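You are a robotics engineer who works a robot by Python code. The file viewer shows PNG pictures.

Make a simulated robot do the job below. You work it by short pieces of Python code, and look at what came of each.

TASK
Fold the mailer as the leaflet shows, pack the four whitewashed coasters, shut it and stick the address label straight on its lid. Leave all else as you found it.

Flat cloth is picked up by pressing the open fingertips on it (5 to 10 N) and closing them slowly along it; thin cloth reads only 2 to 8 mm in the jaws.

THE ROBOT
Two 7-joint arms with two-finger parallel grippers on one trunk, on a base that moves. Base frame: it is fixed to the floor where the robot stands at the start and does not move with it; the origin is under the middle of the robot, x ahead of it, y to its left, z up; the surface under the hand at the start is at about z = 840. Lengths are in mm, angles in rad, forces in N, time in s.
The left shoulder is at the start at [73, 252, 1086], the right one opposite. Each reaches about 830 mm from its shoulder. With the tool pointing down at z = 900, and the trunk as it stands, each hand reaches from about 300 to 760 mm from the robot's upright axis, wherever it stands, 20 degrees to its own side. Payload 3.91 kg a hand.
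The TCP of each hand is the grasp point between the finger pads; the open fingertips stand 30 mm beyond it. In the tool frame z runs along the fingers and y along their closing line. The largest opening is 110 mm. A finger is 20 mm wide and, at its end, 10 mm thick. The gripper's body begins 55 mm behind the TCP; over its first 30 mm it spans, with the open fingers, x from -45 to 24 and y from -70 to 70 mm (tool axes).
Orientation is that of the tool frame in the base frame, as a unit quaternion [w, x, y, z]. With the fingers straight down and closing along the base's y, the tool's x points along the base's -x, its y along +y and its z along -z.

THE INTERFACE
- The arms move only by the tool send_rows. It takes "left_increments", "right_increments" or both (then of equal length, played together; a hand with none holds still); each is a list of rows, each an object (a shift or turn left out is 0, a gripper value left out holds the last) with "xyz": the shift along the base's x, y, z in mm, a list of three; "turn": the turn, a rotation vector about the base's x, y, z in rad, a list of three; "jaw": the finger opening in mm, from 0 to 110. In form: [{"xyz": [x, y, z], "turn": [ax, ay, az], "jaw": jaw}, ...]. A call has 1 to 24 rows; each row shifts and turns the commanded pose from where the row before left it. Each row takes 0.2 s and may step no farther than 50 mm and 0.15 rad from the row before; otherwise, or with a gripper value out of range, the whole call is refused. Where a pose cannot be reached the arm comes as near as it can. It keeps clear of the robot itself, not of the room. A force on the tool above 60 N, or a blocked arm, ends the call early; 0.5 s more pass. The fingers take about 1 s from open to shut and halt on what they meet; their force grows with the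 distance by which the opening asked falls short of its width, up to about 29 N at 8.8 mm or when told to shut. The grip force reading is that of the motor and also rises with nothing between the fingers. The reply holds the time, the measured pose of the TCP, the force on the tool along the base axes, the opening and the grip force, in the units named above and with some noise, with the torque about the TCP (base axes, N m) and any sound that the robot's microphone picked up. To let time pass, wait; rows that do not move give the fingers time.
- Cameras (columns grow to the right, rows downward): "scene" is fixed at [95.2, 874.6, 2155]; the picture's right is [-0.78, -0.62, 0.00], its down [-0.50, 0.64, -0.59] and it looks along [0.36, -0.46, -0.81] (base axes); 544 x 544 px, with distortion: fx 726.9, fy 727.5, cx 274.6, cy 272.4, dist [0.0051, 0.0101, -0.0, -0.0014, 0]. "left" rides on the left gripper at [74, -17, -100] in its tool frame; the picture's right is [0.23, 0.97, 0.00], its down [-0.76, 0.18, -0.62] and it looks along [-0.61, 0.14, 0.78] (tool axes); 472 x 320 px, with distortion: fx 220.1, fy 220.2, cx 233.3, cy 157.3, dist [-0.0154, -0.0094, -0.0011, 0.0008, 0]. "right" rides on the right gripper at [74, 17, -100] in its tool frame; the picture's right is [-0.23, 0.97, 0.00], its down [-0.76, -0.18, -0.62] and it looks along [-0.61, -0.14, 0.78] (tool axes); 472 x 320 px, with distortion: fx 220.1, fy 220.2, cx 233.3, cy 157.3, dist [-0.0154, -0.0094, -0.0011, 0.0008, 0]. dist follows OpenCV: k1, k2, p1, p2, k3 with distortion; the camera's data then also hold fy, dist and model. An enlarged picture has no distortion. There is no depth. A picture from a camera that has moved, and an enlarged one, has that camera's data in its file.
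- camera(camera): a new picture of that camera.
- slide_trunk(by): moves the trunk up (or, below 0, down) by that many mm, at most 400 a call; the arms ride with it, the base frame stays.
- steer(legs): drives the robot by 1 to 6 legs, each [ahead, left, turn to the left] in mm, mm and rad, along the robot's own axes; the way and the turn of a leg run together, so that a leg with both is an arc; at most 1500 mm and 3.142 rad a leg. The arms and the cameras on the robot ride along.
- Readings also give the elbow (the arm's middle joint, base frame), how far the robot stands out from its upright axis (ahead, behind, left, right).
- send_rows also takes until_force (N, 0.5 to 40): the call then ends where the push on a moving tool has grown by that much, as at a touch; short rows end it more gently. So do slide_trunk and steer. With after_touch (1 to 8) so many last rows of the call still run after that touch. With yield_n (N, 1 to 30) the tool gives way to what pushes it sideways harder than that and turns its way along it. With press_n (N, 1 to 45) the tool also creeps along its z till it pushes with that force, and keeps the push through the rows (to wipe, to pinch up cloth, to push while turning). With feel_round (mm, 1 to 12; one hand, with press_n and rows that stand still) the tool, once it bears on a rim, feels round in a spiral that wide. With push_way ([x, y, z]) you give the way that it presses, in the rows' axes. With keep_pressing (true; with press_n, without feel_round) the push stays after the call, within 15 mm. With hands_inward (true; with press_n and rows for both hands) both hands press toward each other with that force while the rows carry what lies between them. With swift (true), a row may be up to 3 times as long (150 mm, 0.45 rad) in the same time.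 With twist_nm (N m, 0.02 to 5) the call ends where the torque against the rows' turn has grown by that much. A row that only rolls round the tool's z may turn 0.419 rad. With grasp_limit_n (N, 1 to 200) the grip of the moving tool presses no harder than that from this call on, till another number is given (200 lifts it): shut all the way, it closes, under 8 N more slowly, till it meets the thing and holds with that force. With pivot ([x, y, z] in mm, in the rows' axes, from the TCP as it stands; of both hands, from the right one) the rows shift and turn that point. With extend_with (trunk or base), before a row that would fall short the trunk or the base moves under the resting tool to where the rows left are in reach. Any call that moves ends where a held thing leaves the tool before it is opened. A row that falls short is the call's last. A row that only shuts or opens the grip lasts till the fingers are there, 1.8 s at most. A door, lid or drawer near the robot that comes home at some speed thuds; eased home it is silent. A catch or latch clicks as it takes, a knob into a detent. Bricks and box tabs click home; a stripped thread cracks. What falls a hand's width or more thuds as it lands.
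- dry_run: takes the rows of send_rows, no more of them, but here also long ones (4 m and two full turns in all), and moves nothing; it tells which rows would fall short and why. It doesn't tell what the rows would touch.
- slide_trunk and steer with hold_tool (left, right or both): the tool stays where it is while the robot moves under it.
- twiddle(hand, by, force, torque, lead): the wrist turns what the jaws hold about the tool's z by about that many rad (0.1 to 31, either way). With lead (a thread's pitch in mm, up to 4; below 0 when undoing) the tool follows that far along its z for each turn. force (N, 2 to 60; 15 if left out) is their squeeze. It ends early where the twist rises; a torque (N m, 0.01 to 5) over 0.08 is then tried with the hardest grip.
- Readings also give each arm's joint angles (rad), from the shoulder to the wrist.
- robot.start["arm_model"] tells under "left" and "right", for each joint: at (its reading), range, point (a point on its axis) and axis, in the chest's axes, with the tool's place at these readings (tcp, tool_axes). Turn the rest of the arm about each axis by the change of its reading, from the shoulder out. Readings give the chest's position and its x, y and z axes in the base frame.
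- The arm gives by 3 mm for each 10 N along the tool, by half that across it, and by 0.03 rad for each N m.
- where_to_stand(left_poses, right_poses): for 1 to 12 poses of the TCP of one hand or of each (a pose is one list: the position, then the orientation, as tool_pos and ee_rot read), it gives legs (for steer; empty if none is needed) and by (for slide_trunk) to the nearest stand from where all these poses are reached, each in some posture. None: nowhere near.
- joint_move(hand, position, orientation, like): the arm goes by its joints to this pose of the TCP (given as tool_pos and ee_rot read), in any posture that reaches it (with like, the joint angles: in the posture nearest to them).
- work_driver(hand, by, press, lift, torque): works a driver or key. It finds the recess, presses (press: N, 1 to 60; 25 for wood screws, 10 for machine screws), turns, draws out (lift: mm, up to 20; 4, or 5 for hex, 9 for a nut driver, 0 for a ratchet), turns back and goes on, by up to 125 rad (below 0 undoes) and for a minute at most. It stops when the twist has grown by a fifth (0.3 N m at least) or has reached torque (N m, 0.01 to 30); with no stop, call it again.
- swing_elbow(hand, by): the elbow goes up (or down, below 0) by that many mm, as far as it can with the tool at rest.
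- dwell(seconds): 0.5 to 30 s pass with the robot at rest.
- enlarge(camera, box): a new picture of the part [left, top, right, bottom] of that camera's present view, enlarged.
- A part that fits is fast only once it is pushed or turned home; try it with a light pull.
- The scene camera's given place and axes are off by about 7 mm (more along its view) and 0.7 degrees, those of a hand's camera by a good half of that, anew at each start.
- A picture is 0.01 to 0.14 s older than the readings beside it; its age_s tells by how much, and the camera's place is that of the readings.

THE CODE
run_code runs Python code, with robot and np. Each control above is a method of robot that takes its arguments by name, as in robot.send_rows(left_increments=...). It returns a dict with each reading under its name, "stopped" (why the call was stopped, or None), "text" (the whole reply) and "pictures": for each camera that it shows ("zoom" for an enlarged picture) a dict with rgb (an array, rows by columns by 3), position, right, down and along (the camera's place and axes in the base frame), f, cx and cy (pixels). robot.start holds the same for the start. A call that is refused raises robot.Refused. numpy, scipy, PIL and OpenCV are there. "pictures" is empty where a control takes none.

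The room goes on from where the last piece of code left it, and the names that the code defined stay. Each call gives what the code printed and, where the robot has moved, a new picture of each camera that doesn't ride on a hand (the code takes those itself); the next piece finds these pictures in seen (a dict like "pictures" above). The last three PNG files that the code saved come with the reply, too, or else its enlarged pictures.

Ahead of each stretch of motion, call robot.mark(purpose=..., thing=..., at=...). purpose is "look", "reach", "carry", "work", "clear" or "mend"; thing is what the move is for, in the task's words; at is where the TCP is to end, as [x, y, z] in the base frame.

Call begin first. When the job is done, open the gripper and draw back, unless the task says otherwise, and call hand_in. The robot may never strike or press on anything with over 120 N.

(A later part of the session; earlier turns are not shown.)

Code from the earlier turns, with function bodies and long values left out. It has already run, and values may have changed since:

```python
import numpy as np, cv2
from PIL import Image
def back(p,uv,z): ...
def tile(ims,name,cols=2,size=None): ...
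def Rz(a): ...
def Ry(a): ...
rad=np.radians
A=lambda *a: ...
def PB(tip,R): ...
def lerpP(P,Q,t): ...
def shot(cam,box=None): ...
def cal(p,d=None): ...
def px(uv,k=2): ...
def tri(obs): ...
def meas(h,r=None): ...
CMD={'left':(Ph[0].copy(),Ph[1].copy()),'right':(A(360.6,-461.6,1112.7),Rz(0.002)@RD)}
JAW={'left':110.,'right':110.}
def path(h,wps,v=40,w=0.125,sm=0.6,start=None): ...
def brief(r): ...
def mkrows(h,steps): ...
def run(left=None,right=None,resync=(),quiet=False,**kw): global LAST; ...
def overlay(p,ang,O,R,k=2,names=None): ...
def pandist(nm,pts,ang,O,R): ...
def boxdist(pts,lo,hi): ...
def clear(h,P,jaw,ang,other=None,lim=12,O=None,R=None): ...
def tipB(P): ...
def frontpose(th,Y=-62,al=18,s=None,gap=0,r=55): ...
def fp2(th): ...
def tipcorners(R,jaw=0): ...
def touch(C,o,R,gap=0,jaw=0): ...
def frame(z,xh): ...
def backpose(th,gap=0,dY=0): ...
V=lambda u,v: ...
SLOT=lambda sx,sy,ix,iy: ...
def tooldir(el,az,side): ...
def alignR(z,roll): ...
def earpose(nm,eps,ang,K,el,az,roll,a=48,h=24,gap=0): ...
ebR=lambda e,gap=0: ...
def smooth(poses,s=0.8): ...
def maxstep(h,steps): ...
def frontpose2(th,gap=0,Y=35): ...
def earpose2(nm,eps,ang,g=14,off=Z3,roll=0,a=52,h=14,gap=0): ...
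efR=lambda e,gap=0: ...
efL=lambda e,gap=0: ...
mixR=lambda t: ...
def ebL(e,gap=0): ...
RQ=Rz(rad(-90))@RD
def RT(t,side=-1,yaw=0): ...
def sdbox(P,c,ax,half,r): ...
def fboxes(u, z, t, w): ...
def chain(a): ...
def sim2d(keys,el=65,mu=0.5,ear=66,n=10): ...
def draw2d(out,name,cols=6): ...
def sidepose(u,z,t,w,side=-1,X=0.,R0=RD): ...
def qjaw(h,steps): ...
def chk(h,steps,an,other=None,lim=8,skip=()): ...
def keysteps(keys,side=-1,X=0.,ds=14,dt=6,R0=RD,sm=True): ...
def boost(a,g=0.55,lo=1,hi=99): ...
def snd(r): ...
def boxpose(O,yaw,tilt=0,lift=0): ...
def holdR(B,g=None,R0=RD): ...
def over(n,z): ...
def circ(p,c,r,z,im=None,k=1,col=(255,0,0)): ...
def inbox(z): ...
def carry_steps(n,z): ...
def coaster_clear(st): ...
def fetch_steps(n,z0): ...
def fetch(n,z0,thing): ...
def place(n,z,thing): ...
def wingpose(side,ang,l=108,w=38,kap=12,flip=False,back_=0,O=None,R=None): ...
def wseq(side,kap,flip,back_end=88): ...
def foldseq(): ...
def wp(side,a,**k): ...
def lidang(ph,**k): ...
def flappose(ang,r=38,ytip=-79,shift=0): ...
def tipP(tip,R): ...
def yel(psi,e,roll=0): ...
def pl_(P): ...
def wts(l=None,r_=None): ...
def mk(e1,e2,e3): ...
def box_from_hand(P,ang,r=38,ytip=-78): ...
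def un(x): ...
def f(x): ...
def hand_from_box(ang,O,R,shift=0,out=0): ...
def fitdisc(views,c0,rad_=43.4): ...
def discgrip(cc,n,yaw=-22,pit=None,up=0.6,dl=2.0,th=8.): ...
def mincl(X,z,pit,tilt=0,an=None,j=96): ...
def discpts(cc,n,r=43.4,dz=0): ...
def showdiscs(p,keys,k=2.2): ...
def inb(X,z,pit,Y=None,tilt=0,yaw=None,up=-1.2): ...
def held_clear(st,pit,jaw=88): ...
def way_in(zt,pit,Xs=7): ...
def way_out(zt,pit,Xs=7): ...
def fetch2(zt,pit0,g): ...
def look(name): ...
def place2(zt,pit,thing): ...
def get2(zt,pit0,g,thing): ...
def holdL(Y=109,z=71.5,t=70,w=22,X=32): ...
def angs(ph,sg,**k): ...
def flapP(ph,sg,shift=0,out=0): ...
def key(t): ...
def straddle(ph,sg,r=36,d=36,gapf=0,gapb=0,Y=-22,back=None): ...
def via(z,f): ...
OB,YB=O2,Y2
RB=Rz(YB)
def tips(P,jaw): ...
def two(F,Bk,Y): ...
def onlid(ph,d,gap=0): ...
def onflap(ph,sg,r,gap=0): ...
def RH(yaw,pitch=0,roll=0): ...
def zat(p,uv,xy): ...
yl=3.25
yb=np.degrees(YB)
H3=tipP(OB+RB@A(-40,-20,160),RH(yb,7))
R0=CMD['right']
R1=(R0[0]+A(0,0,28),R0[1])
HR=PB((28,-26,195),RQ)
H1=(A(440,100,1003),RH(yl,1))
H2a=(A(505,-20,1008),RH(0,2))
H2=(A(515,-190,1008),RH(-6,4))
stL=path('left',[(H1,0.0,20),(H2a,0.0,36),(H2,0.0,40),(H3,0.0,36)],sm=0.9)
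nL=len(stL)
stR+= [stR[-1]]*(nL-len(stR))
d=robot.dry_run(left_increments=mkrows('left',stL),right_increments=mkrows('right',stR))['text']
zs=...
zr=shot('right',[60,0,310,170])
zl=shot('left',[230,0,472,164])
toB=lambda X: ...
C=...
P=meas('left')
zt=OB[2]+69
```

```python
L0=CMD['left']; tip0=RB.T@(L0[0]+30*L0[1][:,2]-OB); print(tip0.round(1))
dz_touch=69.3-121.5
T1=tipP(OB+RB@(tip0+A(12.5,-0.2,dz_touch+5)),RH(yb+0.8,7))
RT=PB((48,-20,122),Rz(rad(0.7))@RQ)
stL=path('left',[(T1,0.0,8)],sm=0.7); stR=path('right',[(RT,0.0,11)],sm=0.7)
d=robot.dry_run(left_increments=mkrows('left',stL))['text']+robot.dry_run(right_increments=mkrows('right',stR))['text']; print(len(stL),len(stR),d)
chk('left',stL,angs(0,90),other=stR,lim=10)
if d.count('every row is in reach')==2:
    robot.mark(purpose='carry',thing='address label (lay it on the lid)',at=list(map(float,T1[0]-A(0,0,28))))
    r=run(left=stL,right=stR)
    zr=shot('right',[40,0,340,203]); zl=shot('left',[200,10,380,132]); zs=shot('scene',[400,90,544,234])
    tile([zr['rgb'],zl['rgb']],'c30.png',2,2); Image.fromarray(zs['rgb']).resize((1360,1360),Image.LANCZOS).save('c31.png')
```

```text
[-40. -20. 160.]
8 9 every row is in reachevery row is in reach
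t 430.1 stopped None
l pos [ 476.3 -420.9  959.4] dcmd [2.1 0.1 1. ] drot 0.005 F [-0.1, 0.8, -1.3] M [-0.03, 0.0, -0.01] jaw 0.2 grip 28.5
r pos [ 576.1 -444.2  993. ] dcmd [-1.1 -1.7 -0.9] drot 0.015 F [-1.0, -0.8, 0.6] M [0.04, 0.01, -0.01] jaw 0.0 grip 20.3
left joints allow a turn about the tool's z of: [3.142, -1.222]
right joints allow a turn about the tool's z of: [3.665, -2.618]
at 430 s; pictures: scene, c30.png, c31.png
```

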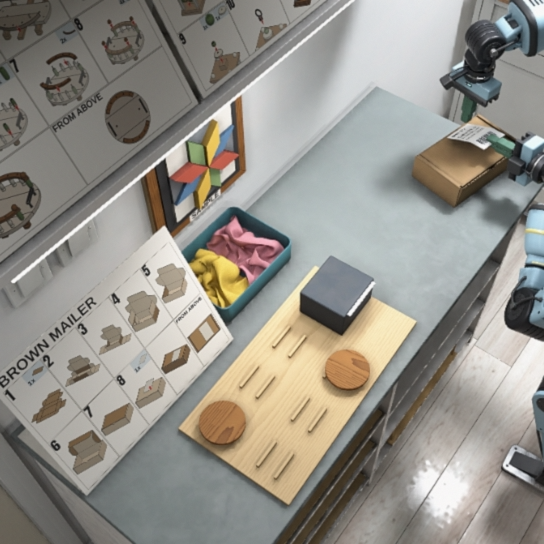

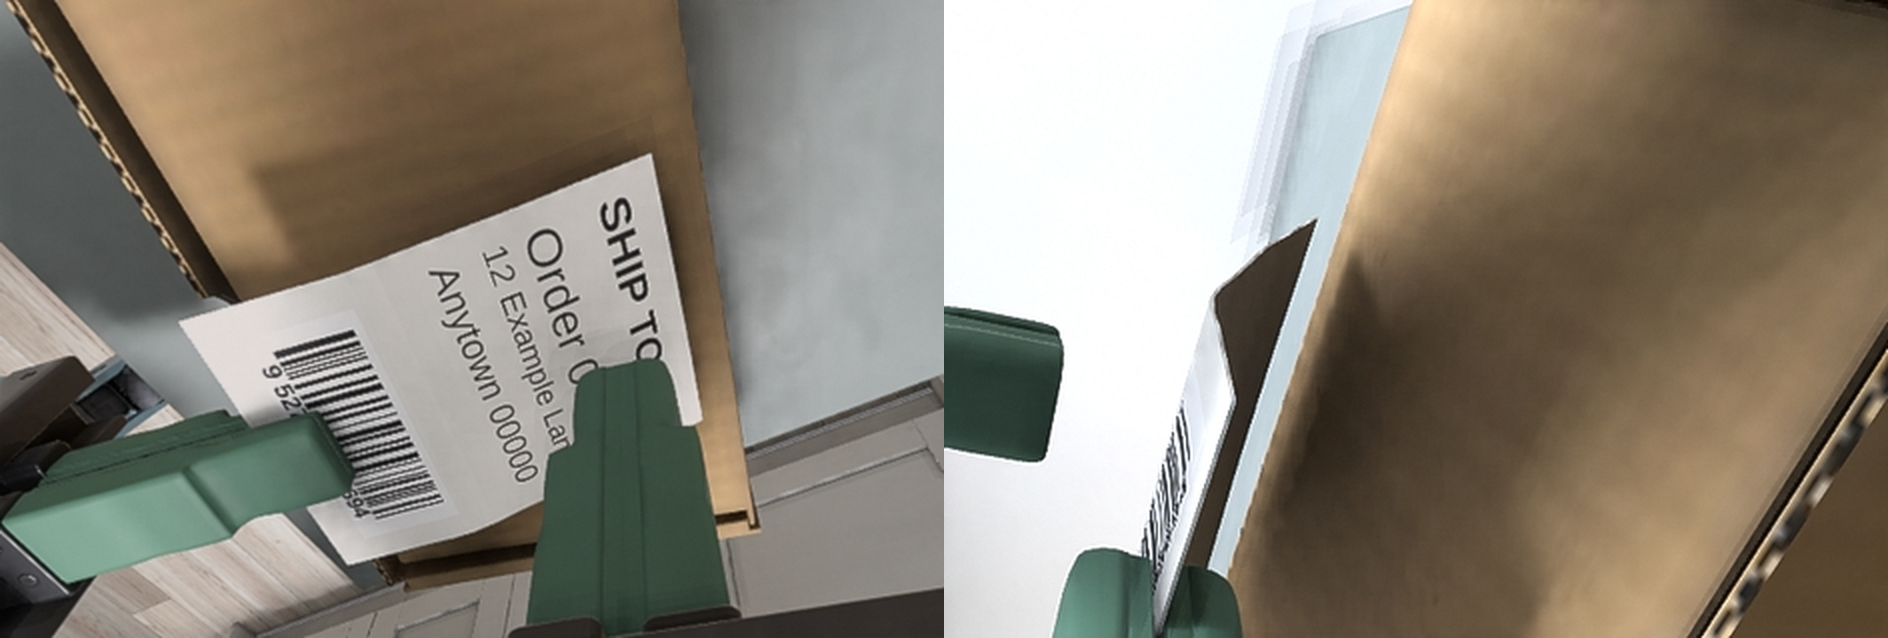

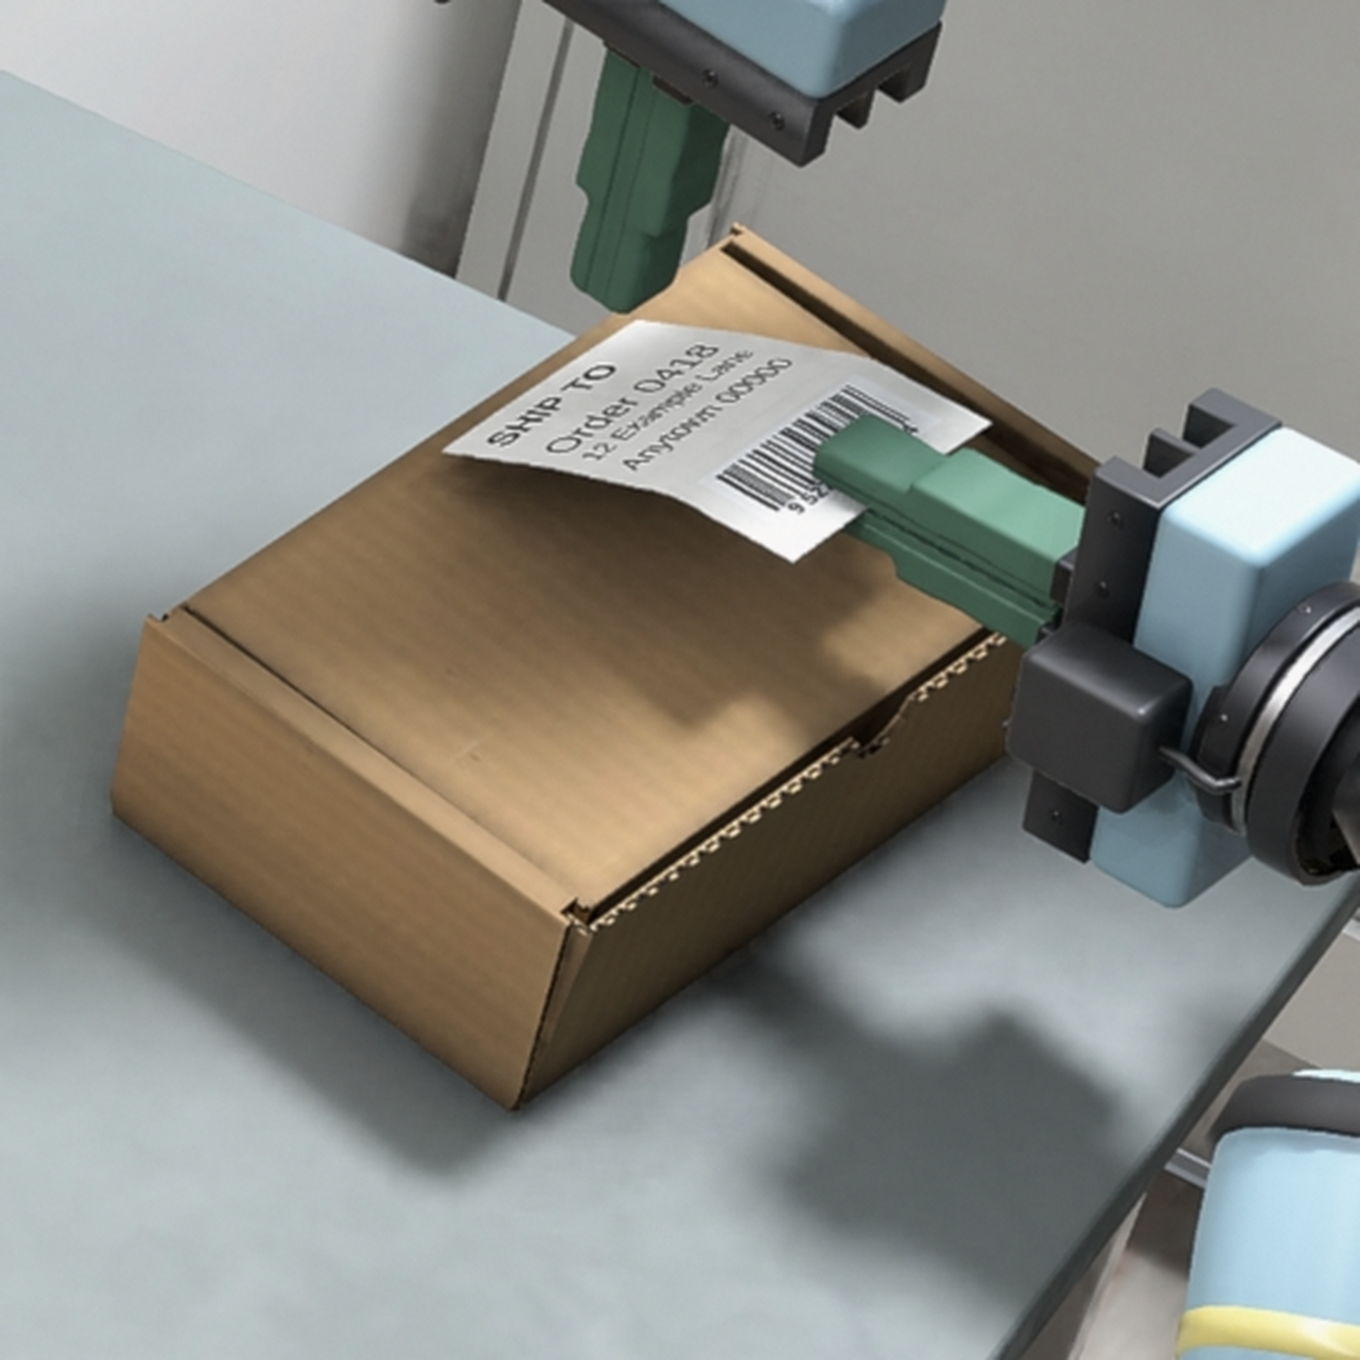

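```python
C={'nL':[(zr,px((180,322))),(zs,px((794,562),2.5))],
   'nR':[(zr,px((349,565))),(zs,px((992,425),2.5)),(zl,px((1233-944,400)))],
   'fL':[(zr,px((651,154))),(zs,px((442,451),2.5))],
   'fR':[(zr,px((703,422))),(zs,px((637,320),2.5)),(zl,px((1316-944,219)))],
   'kL':[(zr,px((368,262))),(zs,px((668,496),2.5))],
   'lidBR':[(zr,px((746,510))),(zs,px((720,249),2.5))]}
for k,o in C.items():
    X,e=tri(o); print(k,toB(X),e)
for nm,p,k,pts in (('R back',zr,2,[(678,0),(712,240),(747,485)]),('R front',zr,2,[(45,0),(140,152),(236,300)]),('S front',zs,2.5,[(592,908),(850,722),(985,626)]),('S back',zs,2.5,[(186,605),(440,434),(720,249)])):
    W=np.array([toB(back(cal(p),px(uv,k),zt)) for uv in pts]); v=W[-1]-W[0]; print(nm,W[:,:2].tolist(),round(np.degrees(np.arctan2(v[1],v[0])),2))
for p,k,pts in ((zr,2,[(651,154),(703,422)]),(zs,2.5,[(442,451),(637,320)])):
    W=np.array([toB(back(cal(p),px(uv,k),OB[2]+76)) for uv in pts]); v=W[-1]-W[0]; print(W.tolist(),round(np.degrees(np.arctan2(v[1],v[0])),2))
print(toB(meas('left')[0]+30*meas('left')[1][:,2]))
```

```text
nL [-44.8  15.5 113.6] [0.9, 0.9]
nR [-43.4 -57.5 115.7] [2.5, 1.5, 1.8]
fL [60.9 17.  74.4] [0.1, 0.1]
fR [ 61.  -55.3  79. ] [2.3, 1.4, 1.4]
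kL [ -4.1  14.9 104.5] [0.8, 0.8]
lidBR [  72.3 -105.9   65.5] [0.4, 0.4]
R back [[72.2, 44.4], [72.7, -8.2], [73.5, -92.4]] -89.46
R front [[-63.3, 75.1], [-62.7, 43.9], [-60.9, 4.6]] -88.05
S front [[-68.7, 103.1], [-67.0, 6.0], [-66.3, -46.2]] -89.08
S back [[67.2, 103.6], [68.9, 7.7], [70.1, -101.8]] -89.19
[[60.8, 17.2, 76.0], [62.3, -59.5, 76.0]] -88.88
[[60.0, 18.5, 76.0], [61.3, -57.1, 76.0]] -89.01
[-25.5 -19.7 113.8]
at 430 s; pictures: none, as the robot has not moved
```

```python
L0=CMD['left']; tip0=RB.T@(L0[0]+30*L0[1][:,2]-OB); print(tip0.round(1))
yL=yb+0.65
Ta=tipP(OB+RB@(tip0+A(0,0,-6.5)),RH(yL,7)); Tb=tipP(OB+RB@(tip0+A(-3.4,0,-18.5)),RH(yL,9.5)); Tc=tipP(OB+RB@(tip0+A(-6.2,0,-31)),RH(yL,12))
stL=path('left',[(Ta,0.0,4),(Tb,0.0,5),(Tc,0.0,5)],sm=0.5)
RT2=PB((50,-19,82),Rz(rad(0.7))@RQ)
stR=path('right',[(RT2,0.0,5.2)],sm=0.5)
print(len(stL),len(stR))
chk('left',stL,angs(0,90),other=stR,lim=3)
d=robot.dry_run(left_increments=mkrows('left',stL))['text']+robot.dry_run(right_increments=mkrows('right',stR))['text']; print(d)
if d.count('every row is in reach')==2:
    r=run(left=stL,right=stR); print(snd(r))
    zr=shot('right',[40,0,340,203]); zl=shot('left',[200,10,380,132]); zs=shot('scene',[420,90,544,214])
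    tile([zr['rgb'],zl['rgb']],'c32.png',2,2); Image.fromarray(zs['rgb']).resize((1088,1088),Image.LANCZOS).save('c33.png')
```

```text
[-27.5 -20.2 112.8]
8 9
l 7 [-34. -20.  82.] 0 {'f:lid': 2.5}
every row is in reachevery row is in reach
t 432.2 stopped None
l pos [ 469.9 -419.6  930.7] dcmd [1.3 0.1 0.8] drot 0.006 F [-0.4, 0.3, 0.1] M [0.01, -0.02, -0.01] jaw 0.2 grip 28.7
r pos [ 578.9 -443.2  953.5] dcmd [-0.5 -1.2 -0.4] drot 0.014 F [0.5, -0.2, 0.1] M [0.01, 0.02, 0.01] jaw 0.0 grip 20.4
left joints allow a turn about the tool's z of: [3.142, -1.047]
right joints allow a turn about the tool's z of: [3.665, -2.618]
[]
at 432 s; pictures: scene, c32.png, c33.png
```

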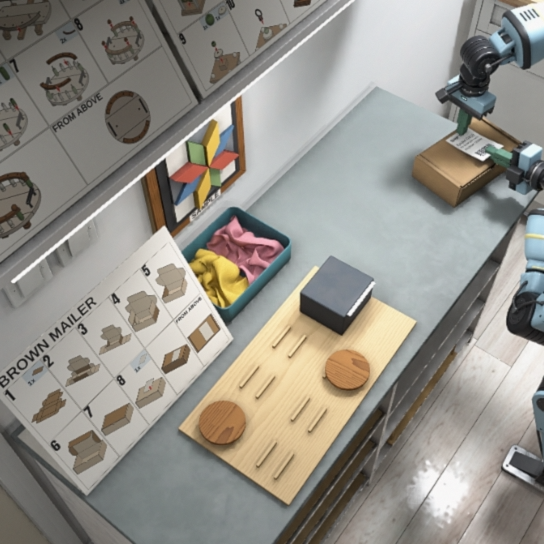

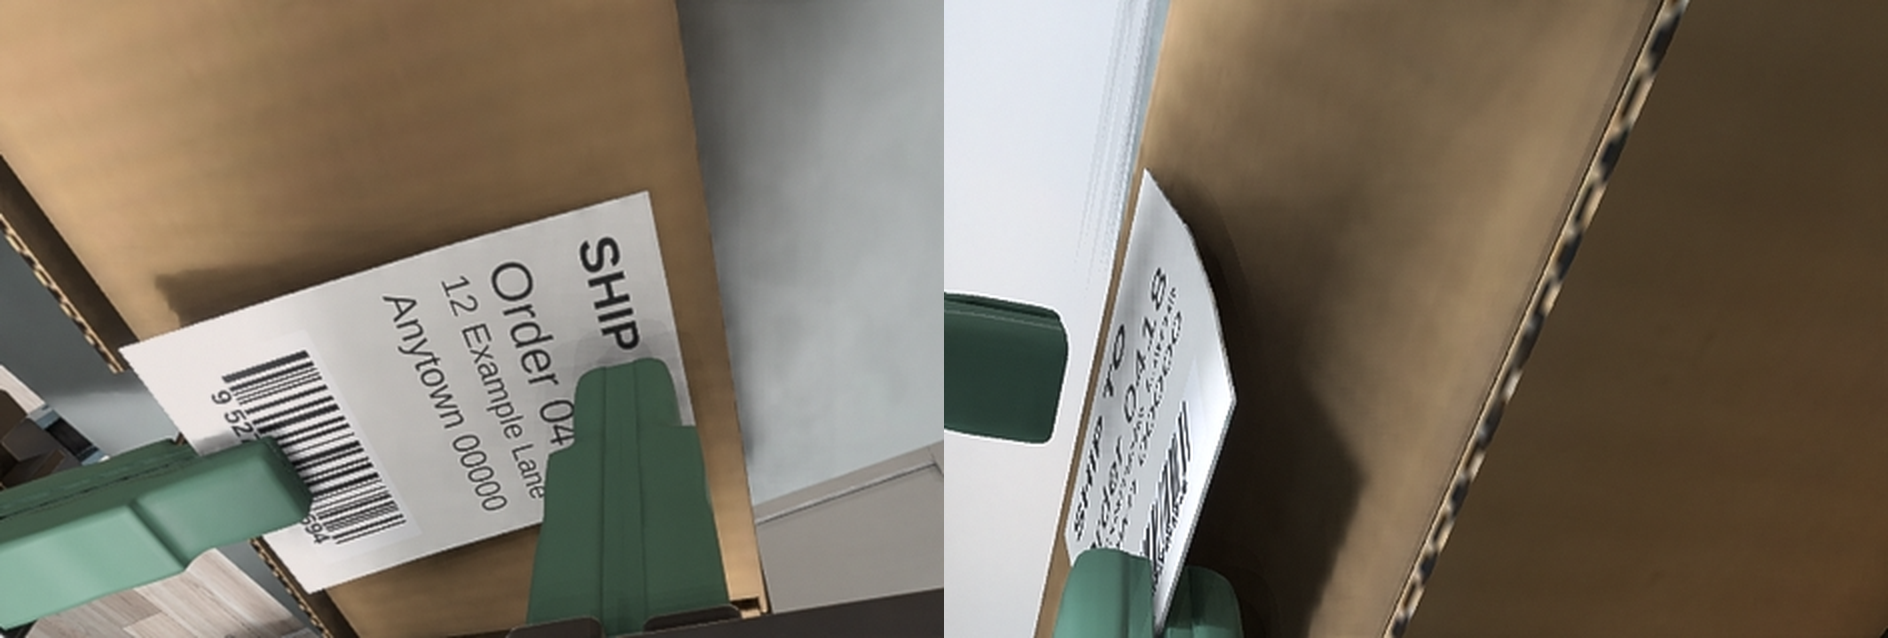

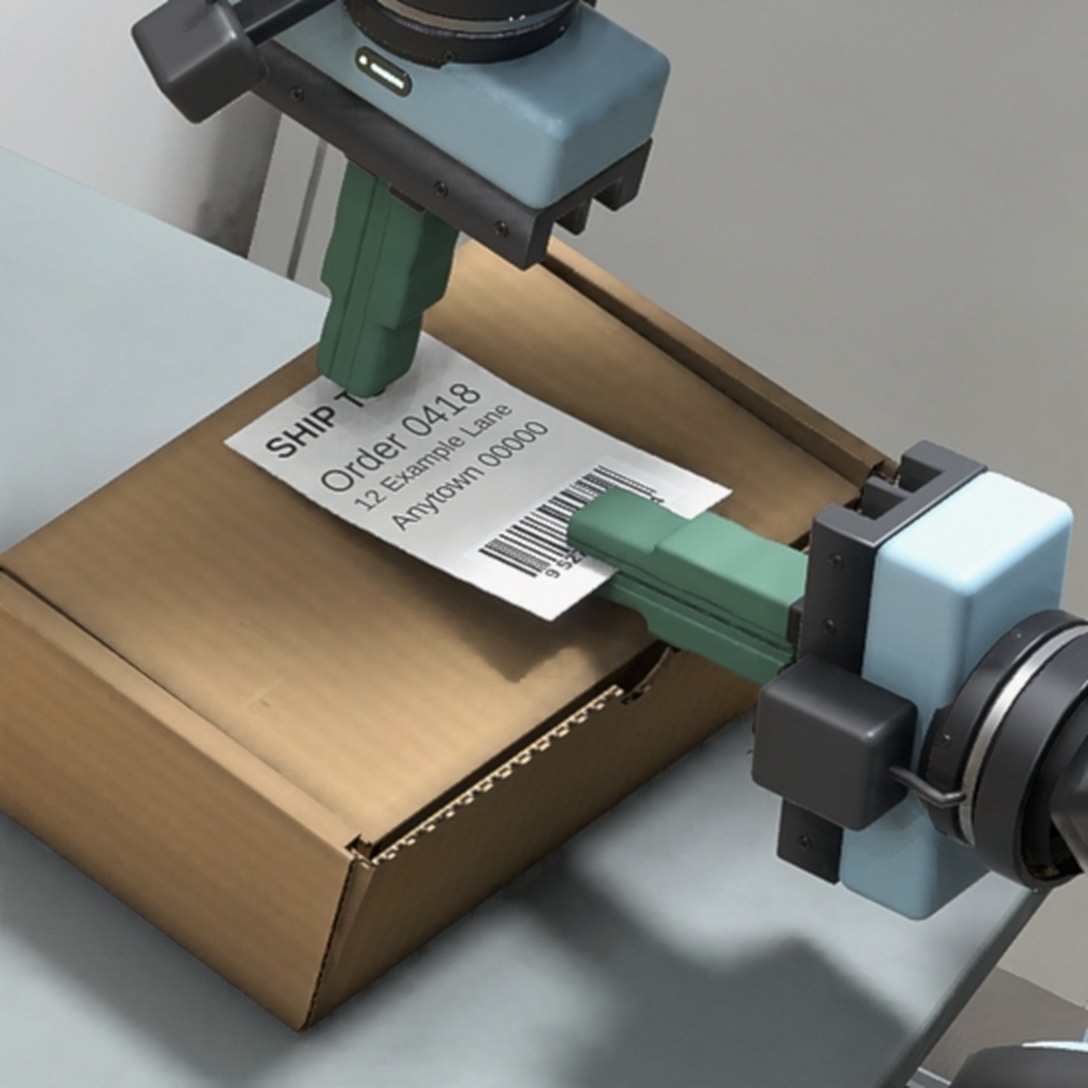

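```python
RP=PB((50,-19,65),Rz(rad(0.7))@RQ)
robot.mark(purpose='work',thing='address label (press its far end on)',at=list(map(float,RP[0])))
st=path('right',[(PB((50,-19,71),Rz(rad(0.7))@RQ),0.0,5),(RP,0.0,2.5)],sm=0.4); st+=[st[-1]]*2
r=run(right=st); print(snd(r), toB(meas('right')[0]+30*meas('right')[1][:,2]))
zr=shot('right',[40,0,340,203]); zl=shot('left',[200,10,380,132]); zs=shot('scene',[420,90,544,214])
tile([zr['rgb'],zl['rgb']],'c34.png',2,2); Image.fromarray(zs['rgb']).resize((1088,1088),Image.LANCZOS).save('c35.png')
```

```text
t 433.9 stopped None
l pos [ 470.1 -419.8  930.8] dcmd [ 1.5 -0.1  0.9] drot 0.006 F [1.8, 0.2, -0.9] M [-0.04, 0.01, 0.03] jaw 0.2 grip 28.6
r pos [ 579.8 -441.9  942.1] dcmd [0.4 0.1 5.2] drot 0.010 F [-3.6, -0.2, 9.5] M [0.02, 0.07, -0.04] jaw 0.0 grip 19.7
right joints allow a turn about the tool's z of: [3.665, -2.618]
[] [ 50.1 -18.9  70.2]
at 434 s; pictures: scene, c34.png, c35.png
```

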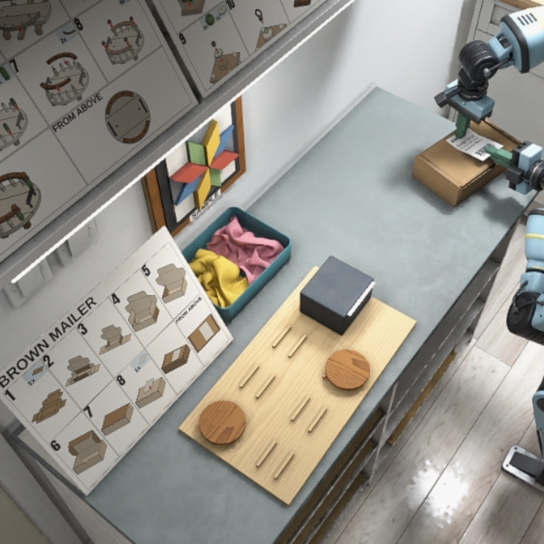

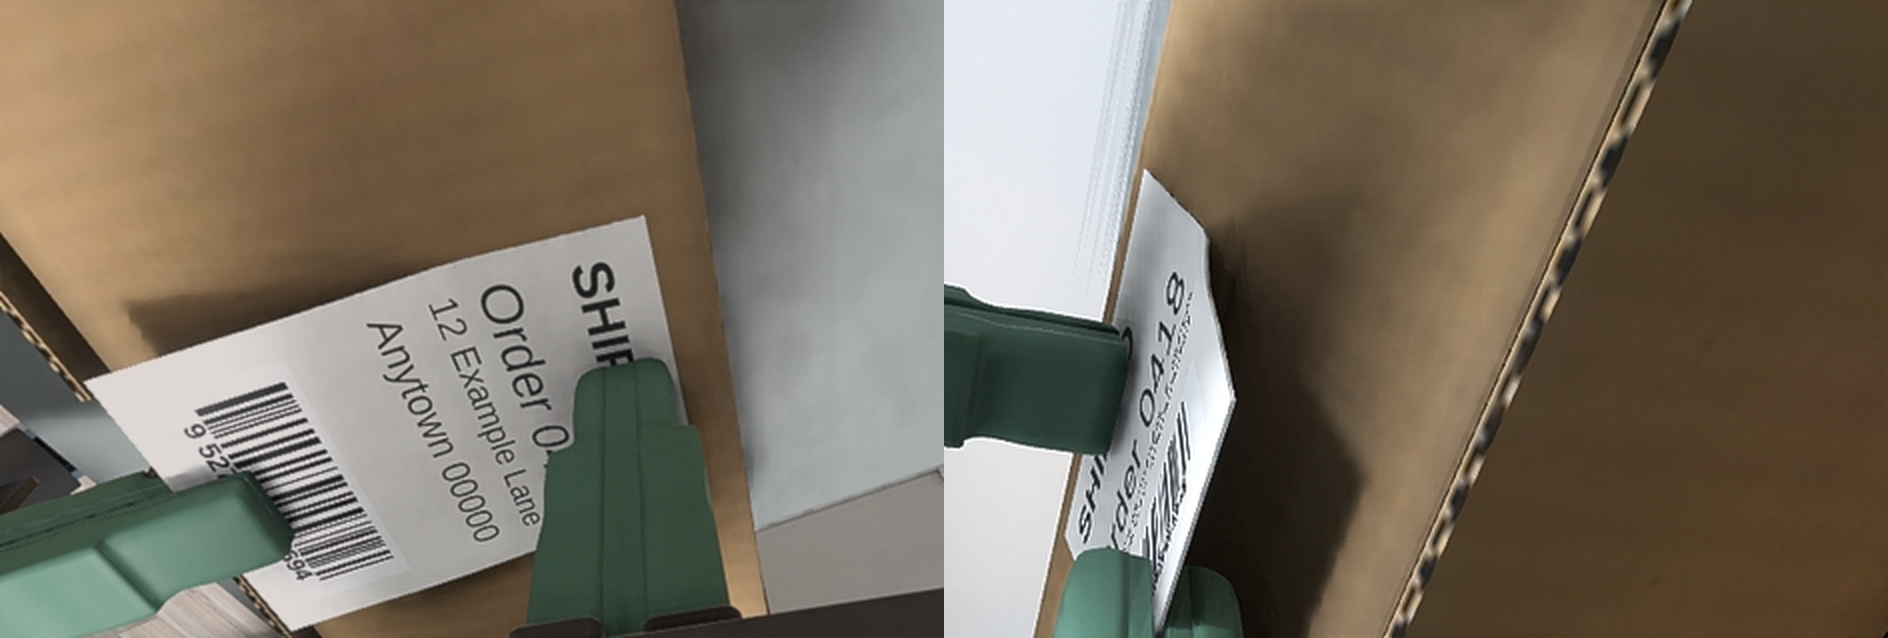

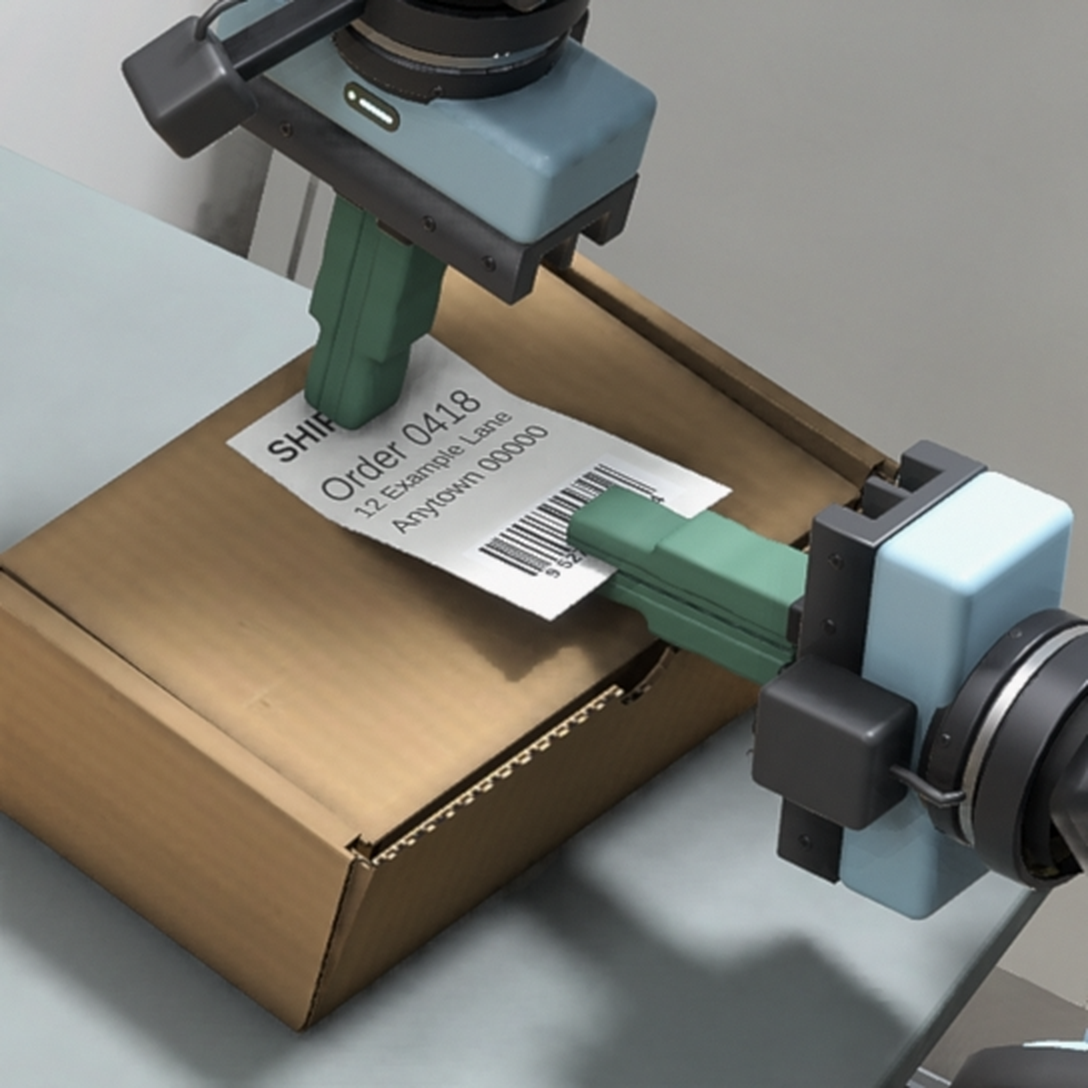

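```python
L0=CMD['left']; tip0=RB.T@(L0[0]+30*L0[1][:,2]-OB)
O1=tipP(OB+RB@(tip0+A(0.3,0,2.5)),RH(yL,12)); O2_=tipP(OB+RB@(tip0+A(-34,0,5)),RH(yL,12)); O3=tipP(OB+RB@A(-108,25,135),RH(yL-4,22))
st=[(lerpP(L0,O1,0.6),6.0),(O1,6.0)]
sv=JAW['left']; JAW['left']=6.0
st+=qjaw('left',path('left',[(O2_,6.0,9),(O3,40.0,18)],start=O1,sm=0.5)); JAW['left']=sv
print([j for _,j in st],[tipB(P).tolist() for P,_ in st])
chk('left',st,angs(0,90),other=[(meas('right'),0)],lim=3)
d=robot.dry_run(left_increments=mkrows('left',st))['text']; print(d)
if 'every row is in reach' in d:
    robot.mark(purpose='clear',thing='address label',at=list(map(float,O3[0])))
    r=run(left=st); print(snd(r))
    zr=shot('right',[40,0,340,203]); pl=shot('left'); zs=shot('scene',[420,90,544,214])
    tile([zr['rgb'],pl['rgb']],'c36.png',2,2); Image.fromarray(zs['rgb']).resize((1088,1088),Image.LANCZOS).save('c37.png')
```

```text
[6.0, 6.0, 6.0, 6.0, 6.0, 6.0, 6.0, 15.53, 22.77, 30.02, 36.76, 40.0] [[-34.0, -20.0, 83.0], [-33.0, -20.0, 84.0], [-37.0, -20.0, 85.0], [-45.0, -20.0, 85.0], [-53.0, -20.0, 86.0], [-62.0, -20.0, 87.0], [-70.0, -16.0, 91.0], [-79.0, -8.0, 100.0], [-87.0, 2.0, 111.0], [-96.0, 12.0, 121.0], [-104.0, 21.0, 130.0], [-108.0, 25.0, 135.0]]
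l 0 [-34. -20.  83.] 6 {'f:lid': 1.1}
l 1 [-33. -20.  84.] 6 {'f:lid': 2.1}
l 2 [-37. -20.  85.] 6 {'f:lid': 2.4}
l 3 [-45. -20.  85.] 6 {'f:lid': 2.9}
every row is in reach
t 437.5 stopped None
l pos [ 408.3 -357.9  988.9] dcmd [0.9 0.3 0.8] drot 0.006 F [-0.2, -0.2, -0.2] M [-0.04, 0.04, 0.0] jaw 40.2 grip 0.0
r pos [ 579.9 -441.9  942.1] dcmd [0.5 0.1 5.2] drot 0.011 F [-2.1, 0.1, 8.2] M [-0.01, 0.04, 0.04] jaw 0.0 grip 20.4
left joints allow a turn about the tool's z of: [2.443, -1.047]
[]
at 438 s; pictures: scene, c36.png, c37.png
```

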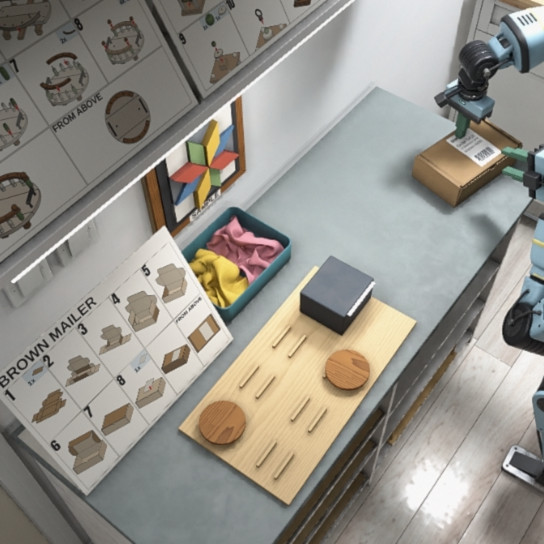

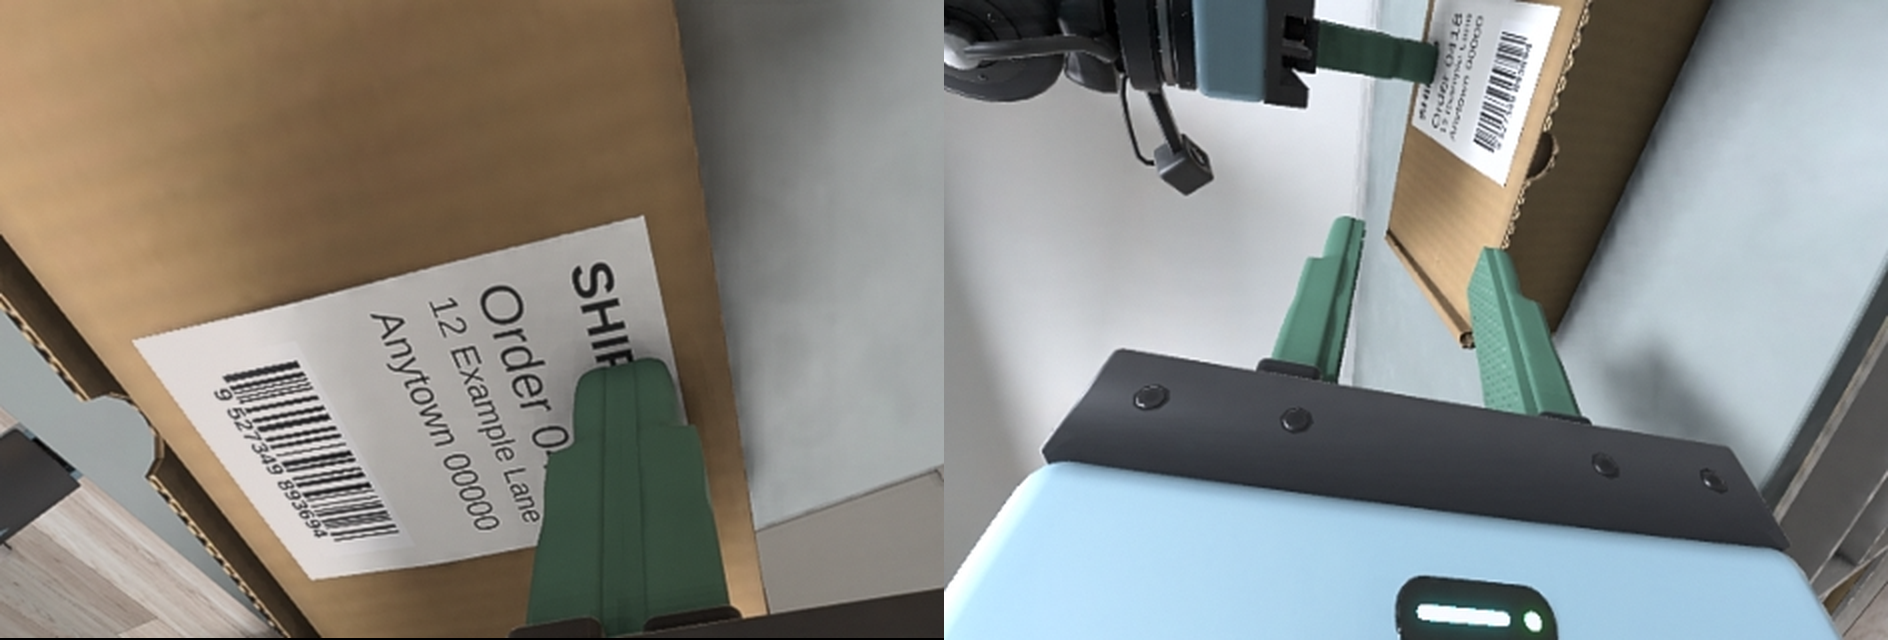

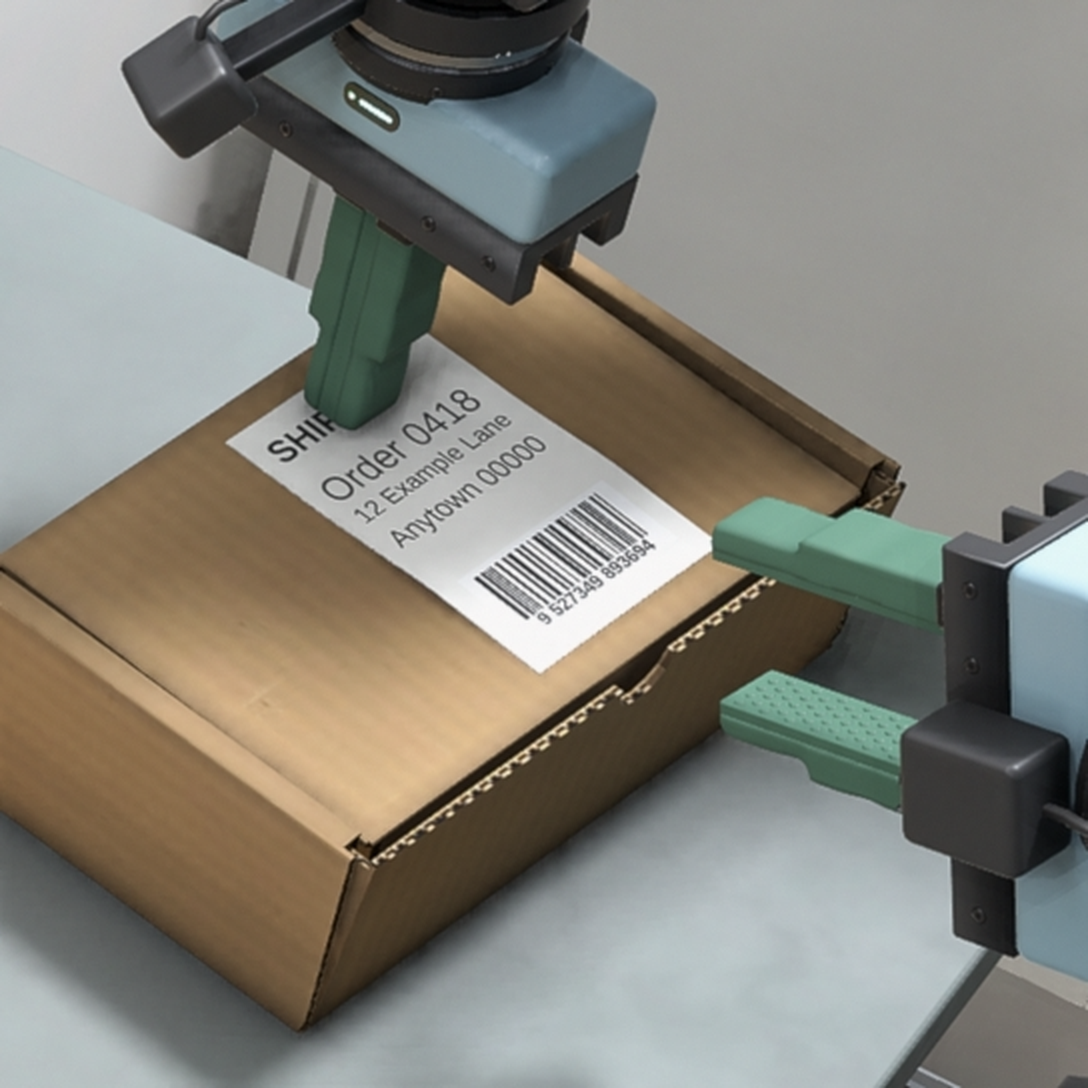

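```python
Rd=Rz(rad(0.7))@Ry(rad(-2.0))@RQ
zs_=lambda X:70.2-(50-X)*0.048
st=[]; Xp=50
for X in (33,15,-3,-32):
    st+=[(PB((Xp,-19,zs_(Xp)+3.5),Rd),0.0),(PB(((Xp+X)/2,-19,zs_(X)+8),Rd),0.0),(PB((X,-19,zs_(X)+4),Rd),0.0),(PB((X,-19,zs_(X)-2),Rd),0.0),(PB((X,-19,zs_(X)-4.5),Rd),0.0),(PB((X,-19,zs_(X)-4.5),Rd),0.0),(PB((X,-19,zs_(X)-4.5),Rd),0.0)]
    Xp=X
chk('right',st,angs(0,90),other=[(meas('left'),40)],lim=-20)
d=robot.dry_run(right_increments=mkrows('right',st[:24]))['text']; print(d)
if 'every row is in reach' in d:
    robot.mark(purpose='work',thing='address label (press it on)',at=list(map(float,st[-1][0][0])))
    for k in range(4):
        r=run(right=st[7*k:7*k+7],quiet=True); print(r['stopped'],r['right_contact_force'],toB(meas('right')[0]+30*meas('right')[1][:,2]),snd(r))
        if r['stopped']: break
    zs=shot('scene',[420,90,544,214]); pl=shot('left',[200,0,400,136])
    tile([Image.fromarray(zs['rgb']).resize((900,900),Image.LANCZOS),Image.fromarray(pl['rgb']).resize((944,640),Image.LANCZOS)],'c38.png',2)
```

```text
r 22 [-17. -19.  74.] 0 {'HAND': 25.1}
r 23 [-32. -19.  70.] 0 {'HAND': 14.4}
r 24 [-32. -19.  64.] 0 {'HAND': 14.4}
r 25 [-32. -19.  62.] 0 {'HAND': 14.3}
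r 26 [-32. -19.  62.] 0 {'HAND': 14.3}
r 27 [-32. -19.  62.] 0 {'HAND': 14.3}
every row is in reach
None [-0.4, -2.2, 10.6] [ 33.  -19.7  68.6] []
None [-1.3, -1.0, 8.5] [ 14.5 -19.5  67.4] []
None [-1.0, -2.1, 9.8] [ -2.6 -19.8  68.6] []
None [-2.2, 0.2, 10.9] [-33.4 -20.7  66.9] []
at 444 s; pictures: scene, c38.png
```

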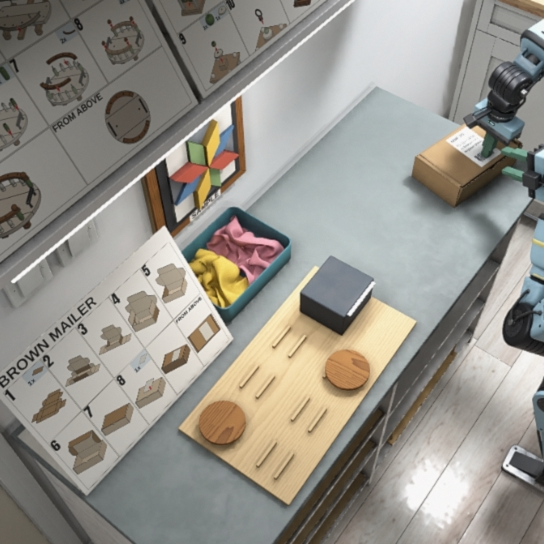

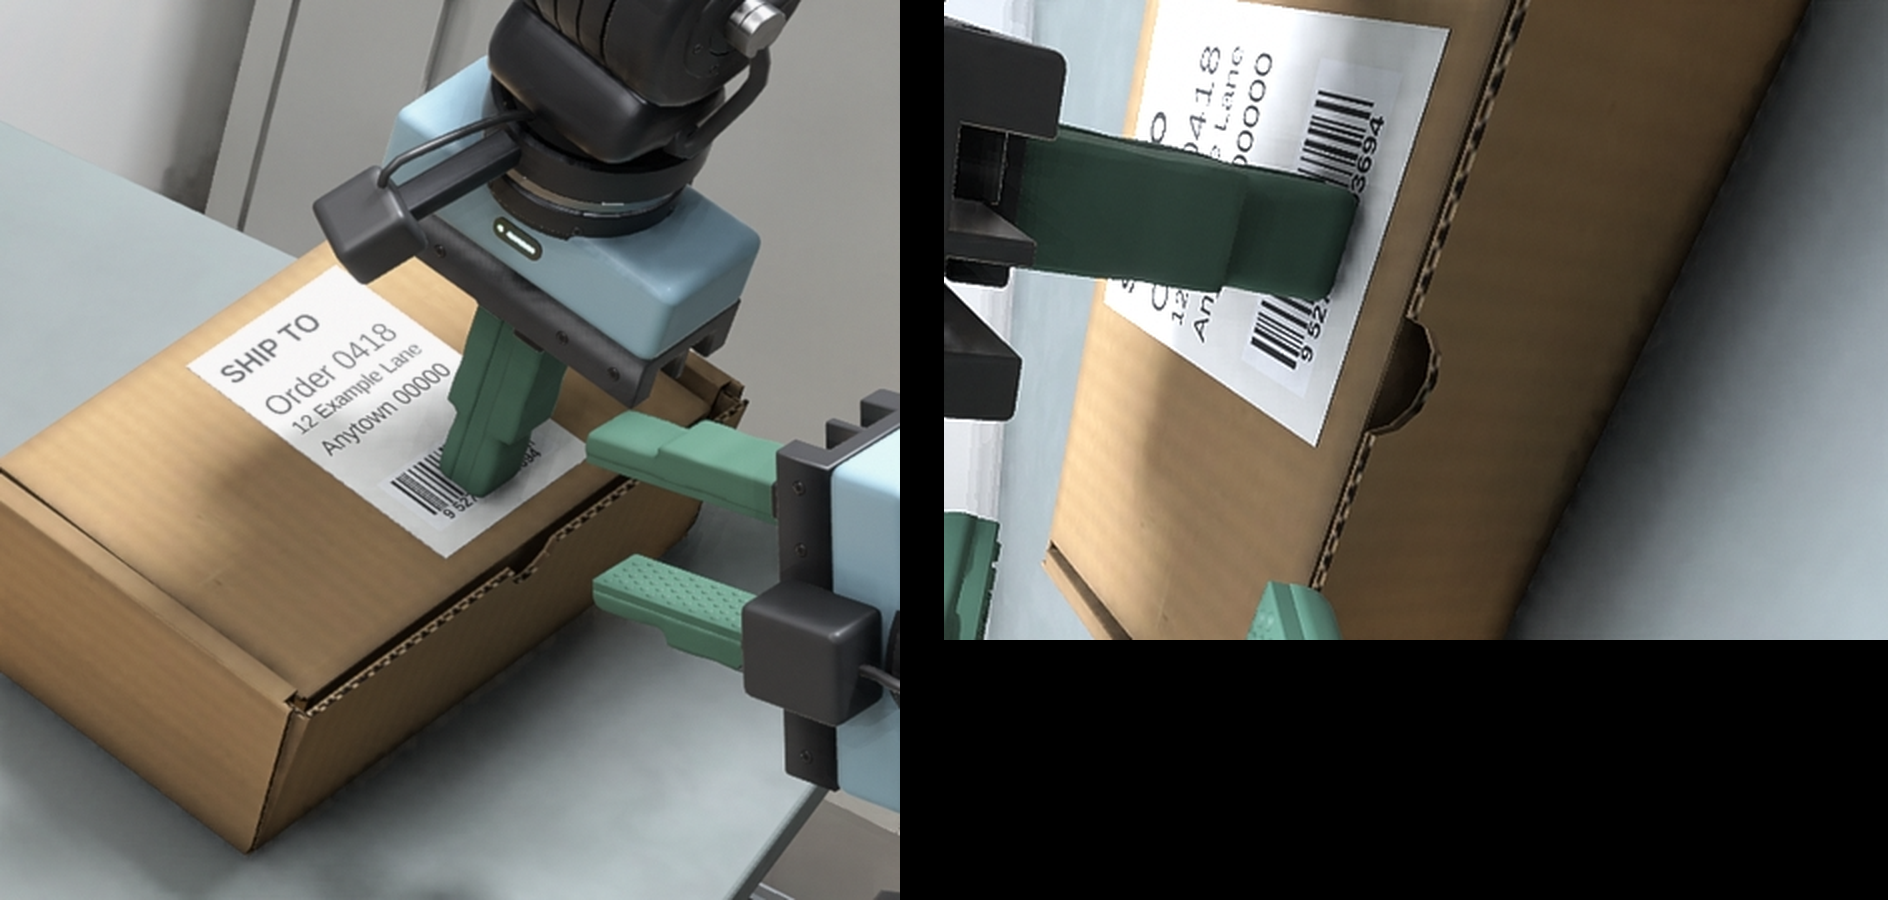

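```python
R0=CMD['right']; RU=(R0[0]+A(0,0,30),R0[1]); RE=PB((-12,-30,235),RQ)
stR=qjaw('right',path('right',[(RU,0.0,12),(RE,70.0,24)],sm=0.6))
LE=(A(455,-165,985),RH(-16,20))
stL=qjaw('left',path('left',[((A(420,-265,990),RH(-16,21)),55.0,22),(LE,70.0,24)],sm=0.7))
n=max(len(stL),len(stR)); stL+=[stL[-1]]*(n-len(stL)); stR+=[stR[-1]]*(n-len(stR))
chk('left',stL,angs(0,90),other=stR,lim=15)
d=robot.dry_run(left_increments=mkrows('left',stL),right_increments=mkrows('right',stR))['text']; print(n,d)
```

```text
l 0 [-109.   32.  135.] 40 {'HAND': 20.6}
11 left hand would fall short: row 5, 6, 7, 8, 9, 10, 11 (row 5: joint 4, 5 at its end (1 is at the shoulder); short by 10.0 mm and 0.0 rad; another posture of the arm reaches the last pose; with extend_with the robot looks for a place from which the rows are in reach)
at 444 s; pictures: scene
```

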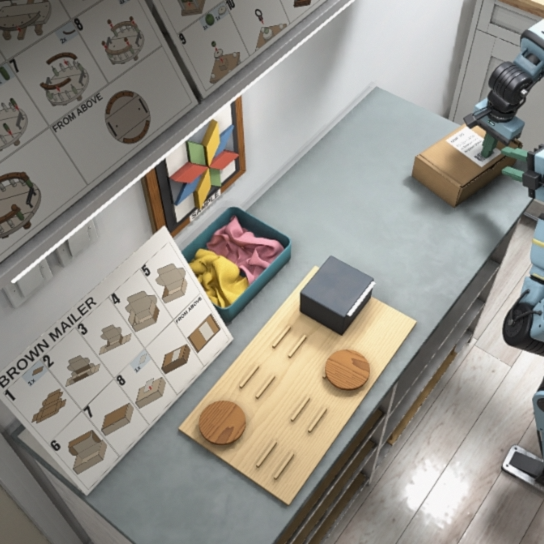

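```python
LE=(A(505,-150,1000),RH(-12,8))
stL=qjaw('left',path('left',[((A(450,-265,996),RH(-14,14)),55.0,22),(LE,70.0,26)],sm=0.7))
stR=qjaw('right',path('right',[(RU,0.0,12),(RE,70.0,24)],sm=0.6))
n=max(len(stL),len(stR)); stL+=[stL[-1]]*(n-len(stL)); stR+=[stR[-1]]*(n-len(stR))
chk('left',stL,angs(0,90),other=stR,lim=15)
d=robot.dry_run(left_increments=mkrows('left',stL),right_increments=mkrows('right',stR))['text']; print(n,d)
if 'every row is in reach' in d:
    robot.mark(purpose='clear',thing='mailer',at=list(map(float,RE[0])))
    r=run(left=stL,right=stR); print(snd(r))
    zA=shot('scene',[405,100,535,230])
    r=robot.dwell(seconds=8); LAST=r; print(snd(r))
    zB=shot('scene',[405,100,535,230]); pr_=shot('right'); ps=shot('scene')
    print(np.abs(zA['rgb'].astype(float)-zB['rgb']).mean())
    Image.fromarray(zB['rgb']).resize((1360,1360),Image.LANCZOS).save('c39.png')
    Image.fromarray(pr_['rgb']).resize((1416,960),Image.LANCZOS).save('c40.png')
    tile([robot.start['pictures']['scene']['rgb'],ps['rgb']],'c41.png',2,1.7)
```

```text
l 0 [-106.   32.  136.] 40 {'HAND': 19.8}
l 1 [-103.   47.  138.] 43 {'HAND': 34.6}
12 every row is in reach
t 447.1 stopped None
l pos [ 507.6 -150.9 1001.9] dcmd [ 2.6 -0.9  1.9] drot 0.009 F [0.7, -0.2, -0.2] M [0.0, -0.03, -0.01] jaw 70.1 grip 0.0
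r pos [ 517.6 -440.9 1108.7] dcmd [ 1.1 -1.2  1.8] drot 0.011 F [1.2, 0.0, 0.5] M [-0.02, 0.0, 0.01] jaw 70.6 grip 0.1
left joints allow a turn about the tool's z of: [3.665, -3.316]
right joints allow a turn about the tool's z of: [3.665, -2.793]
[]
[]
2.287864042675894
at 455 s; pictures: scene, c39.png, c40.png, c41.png
```

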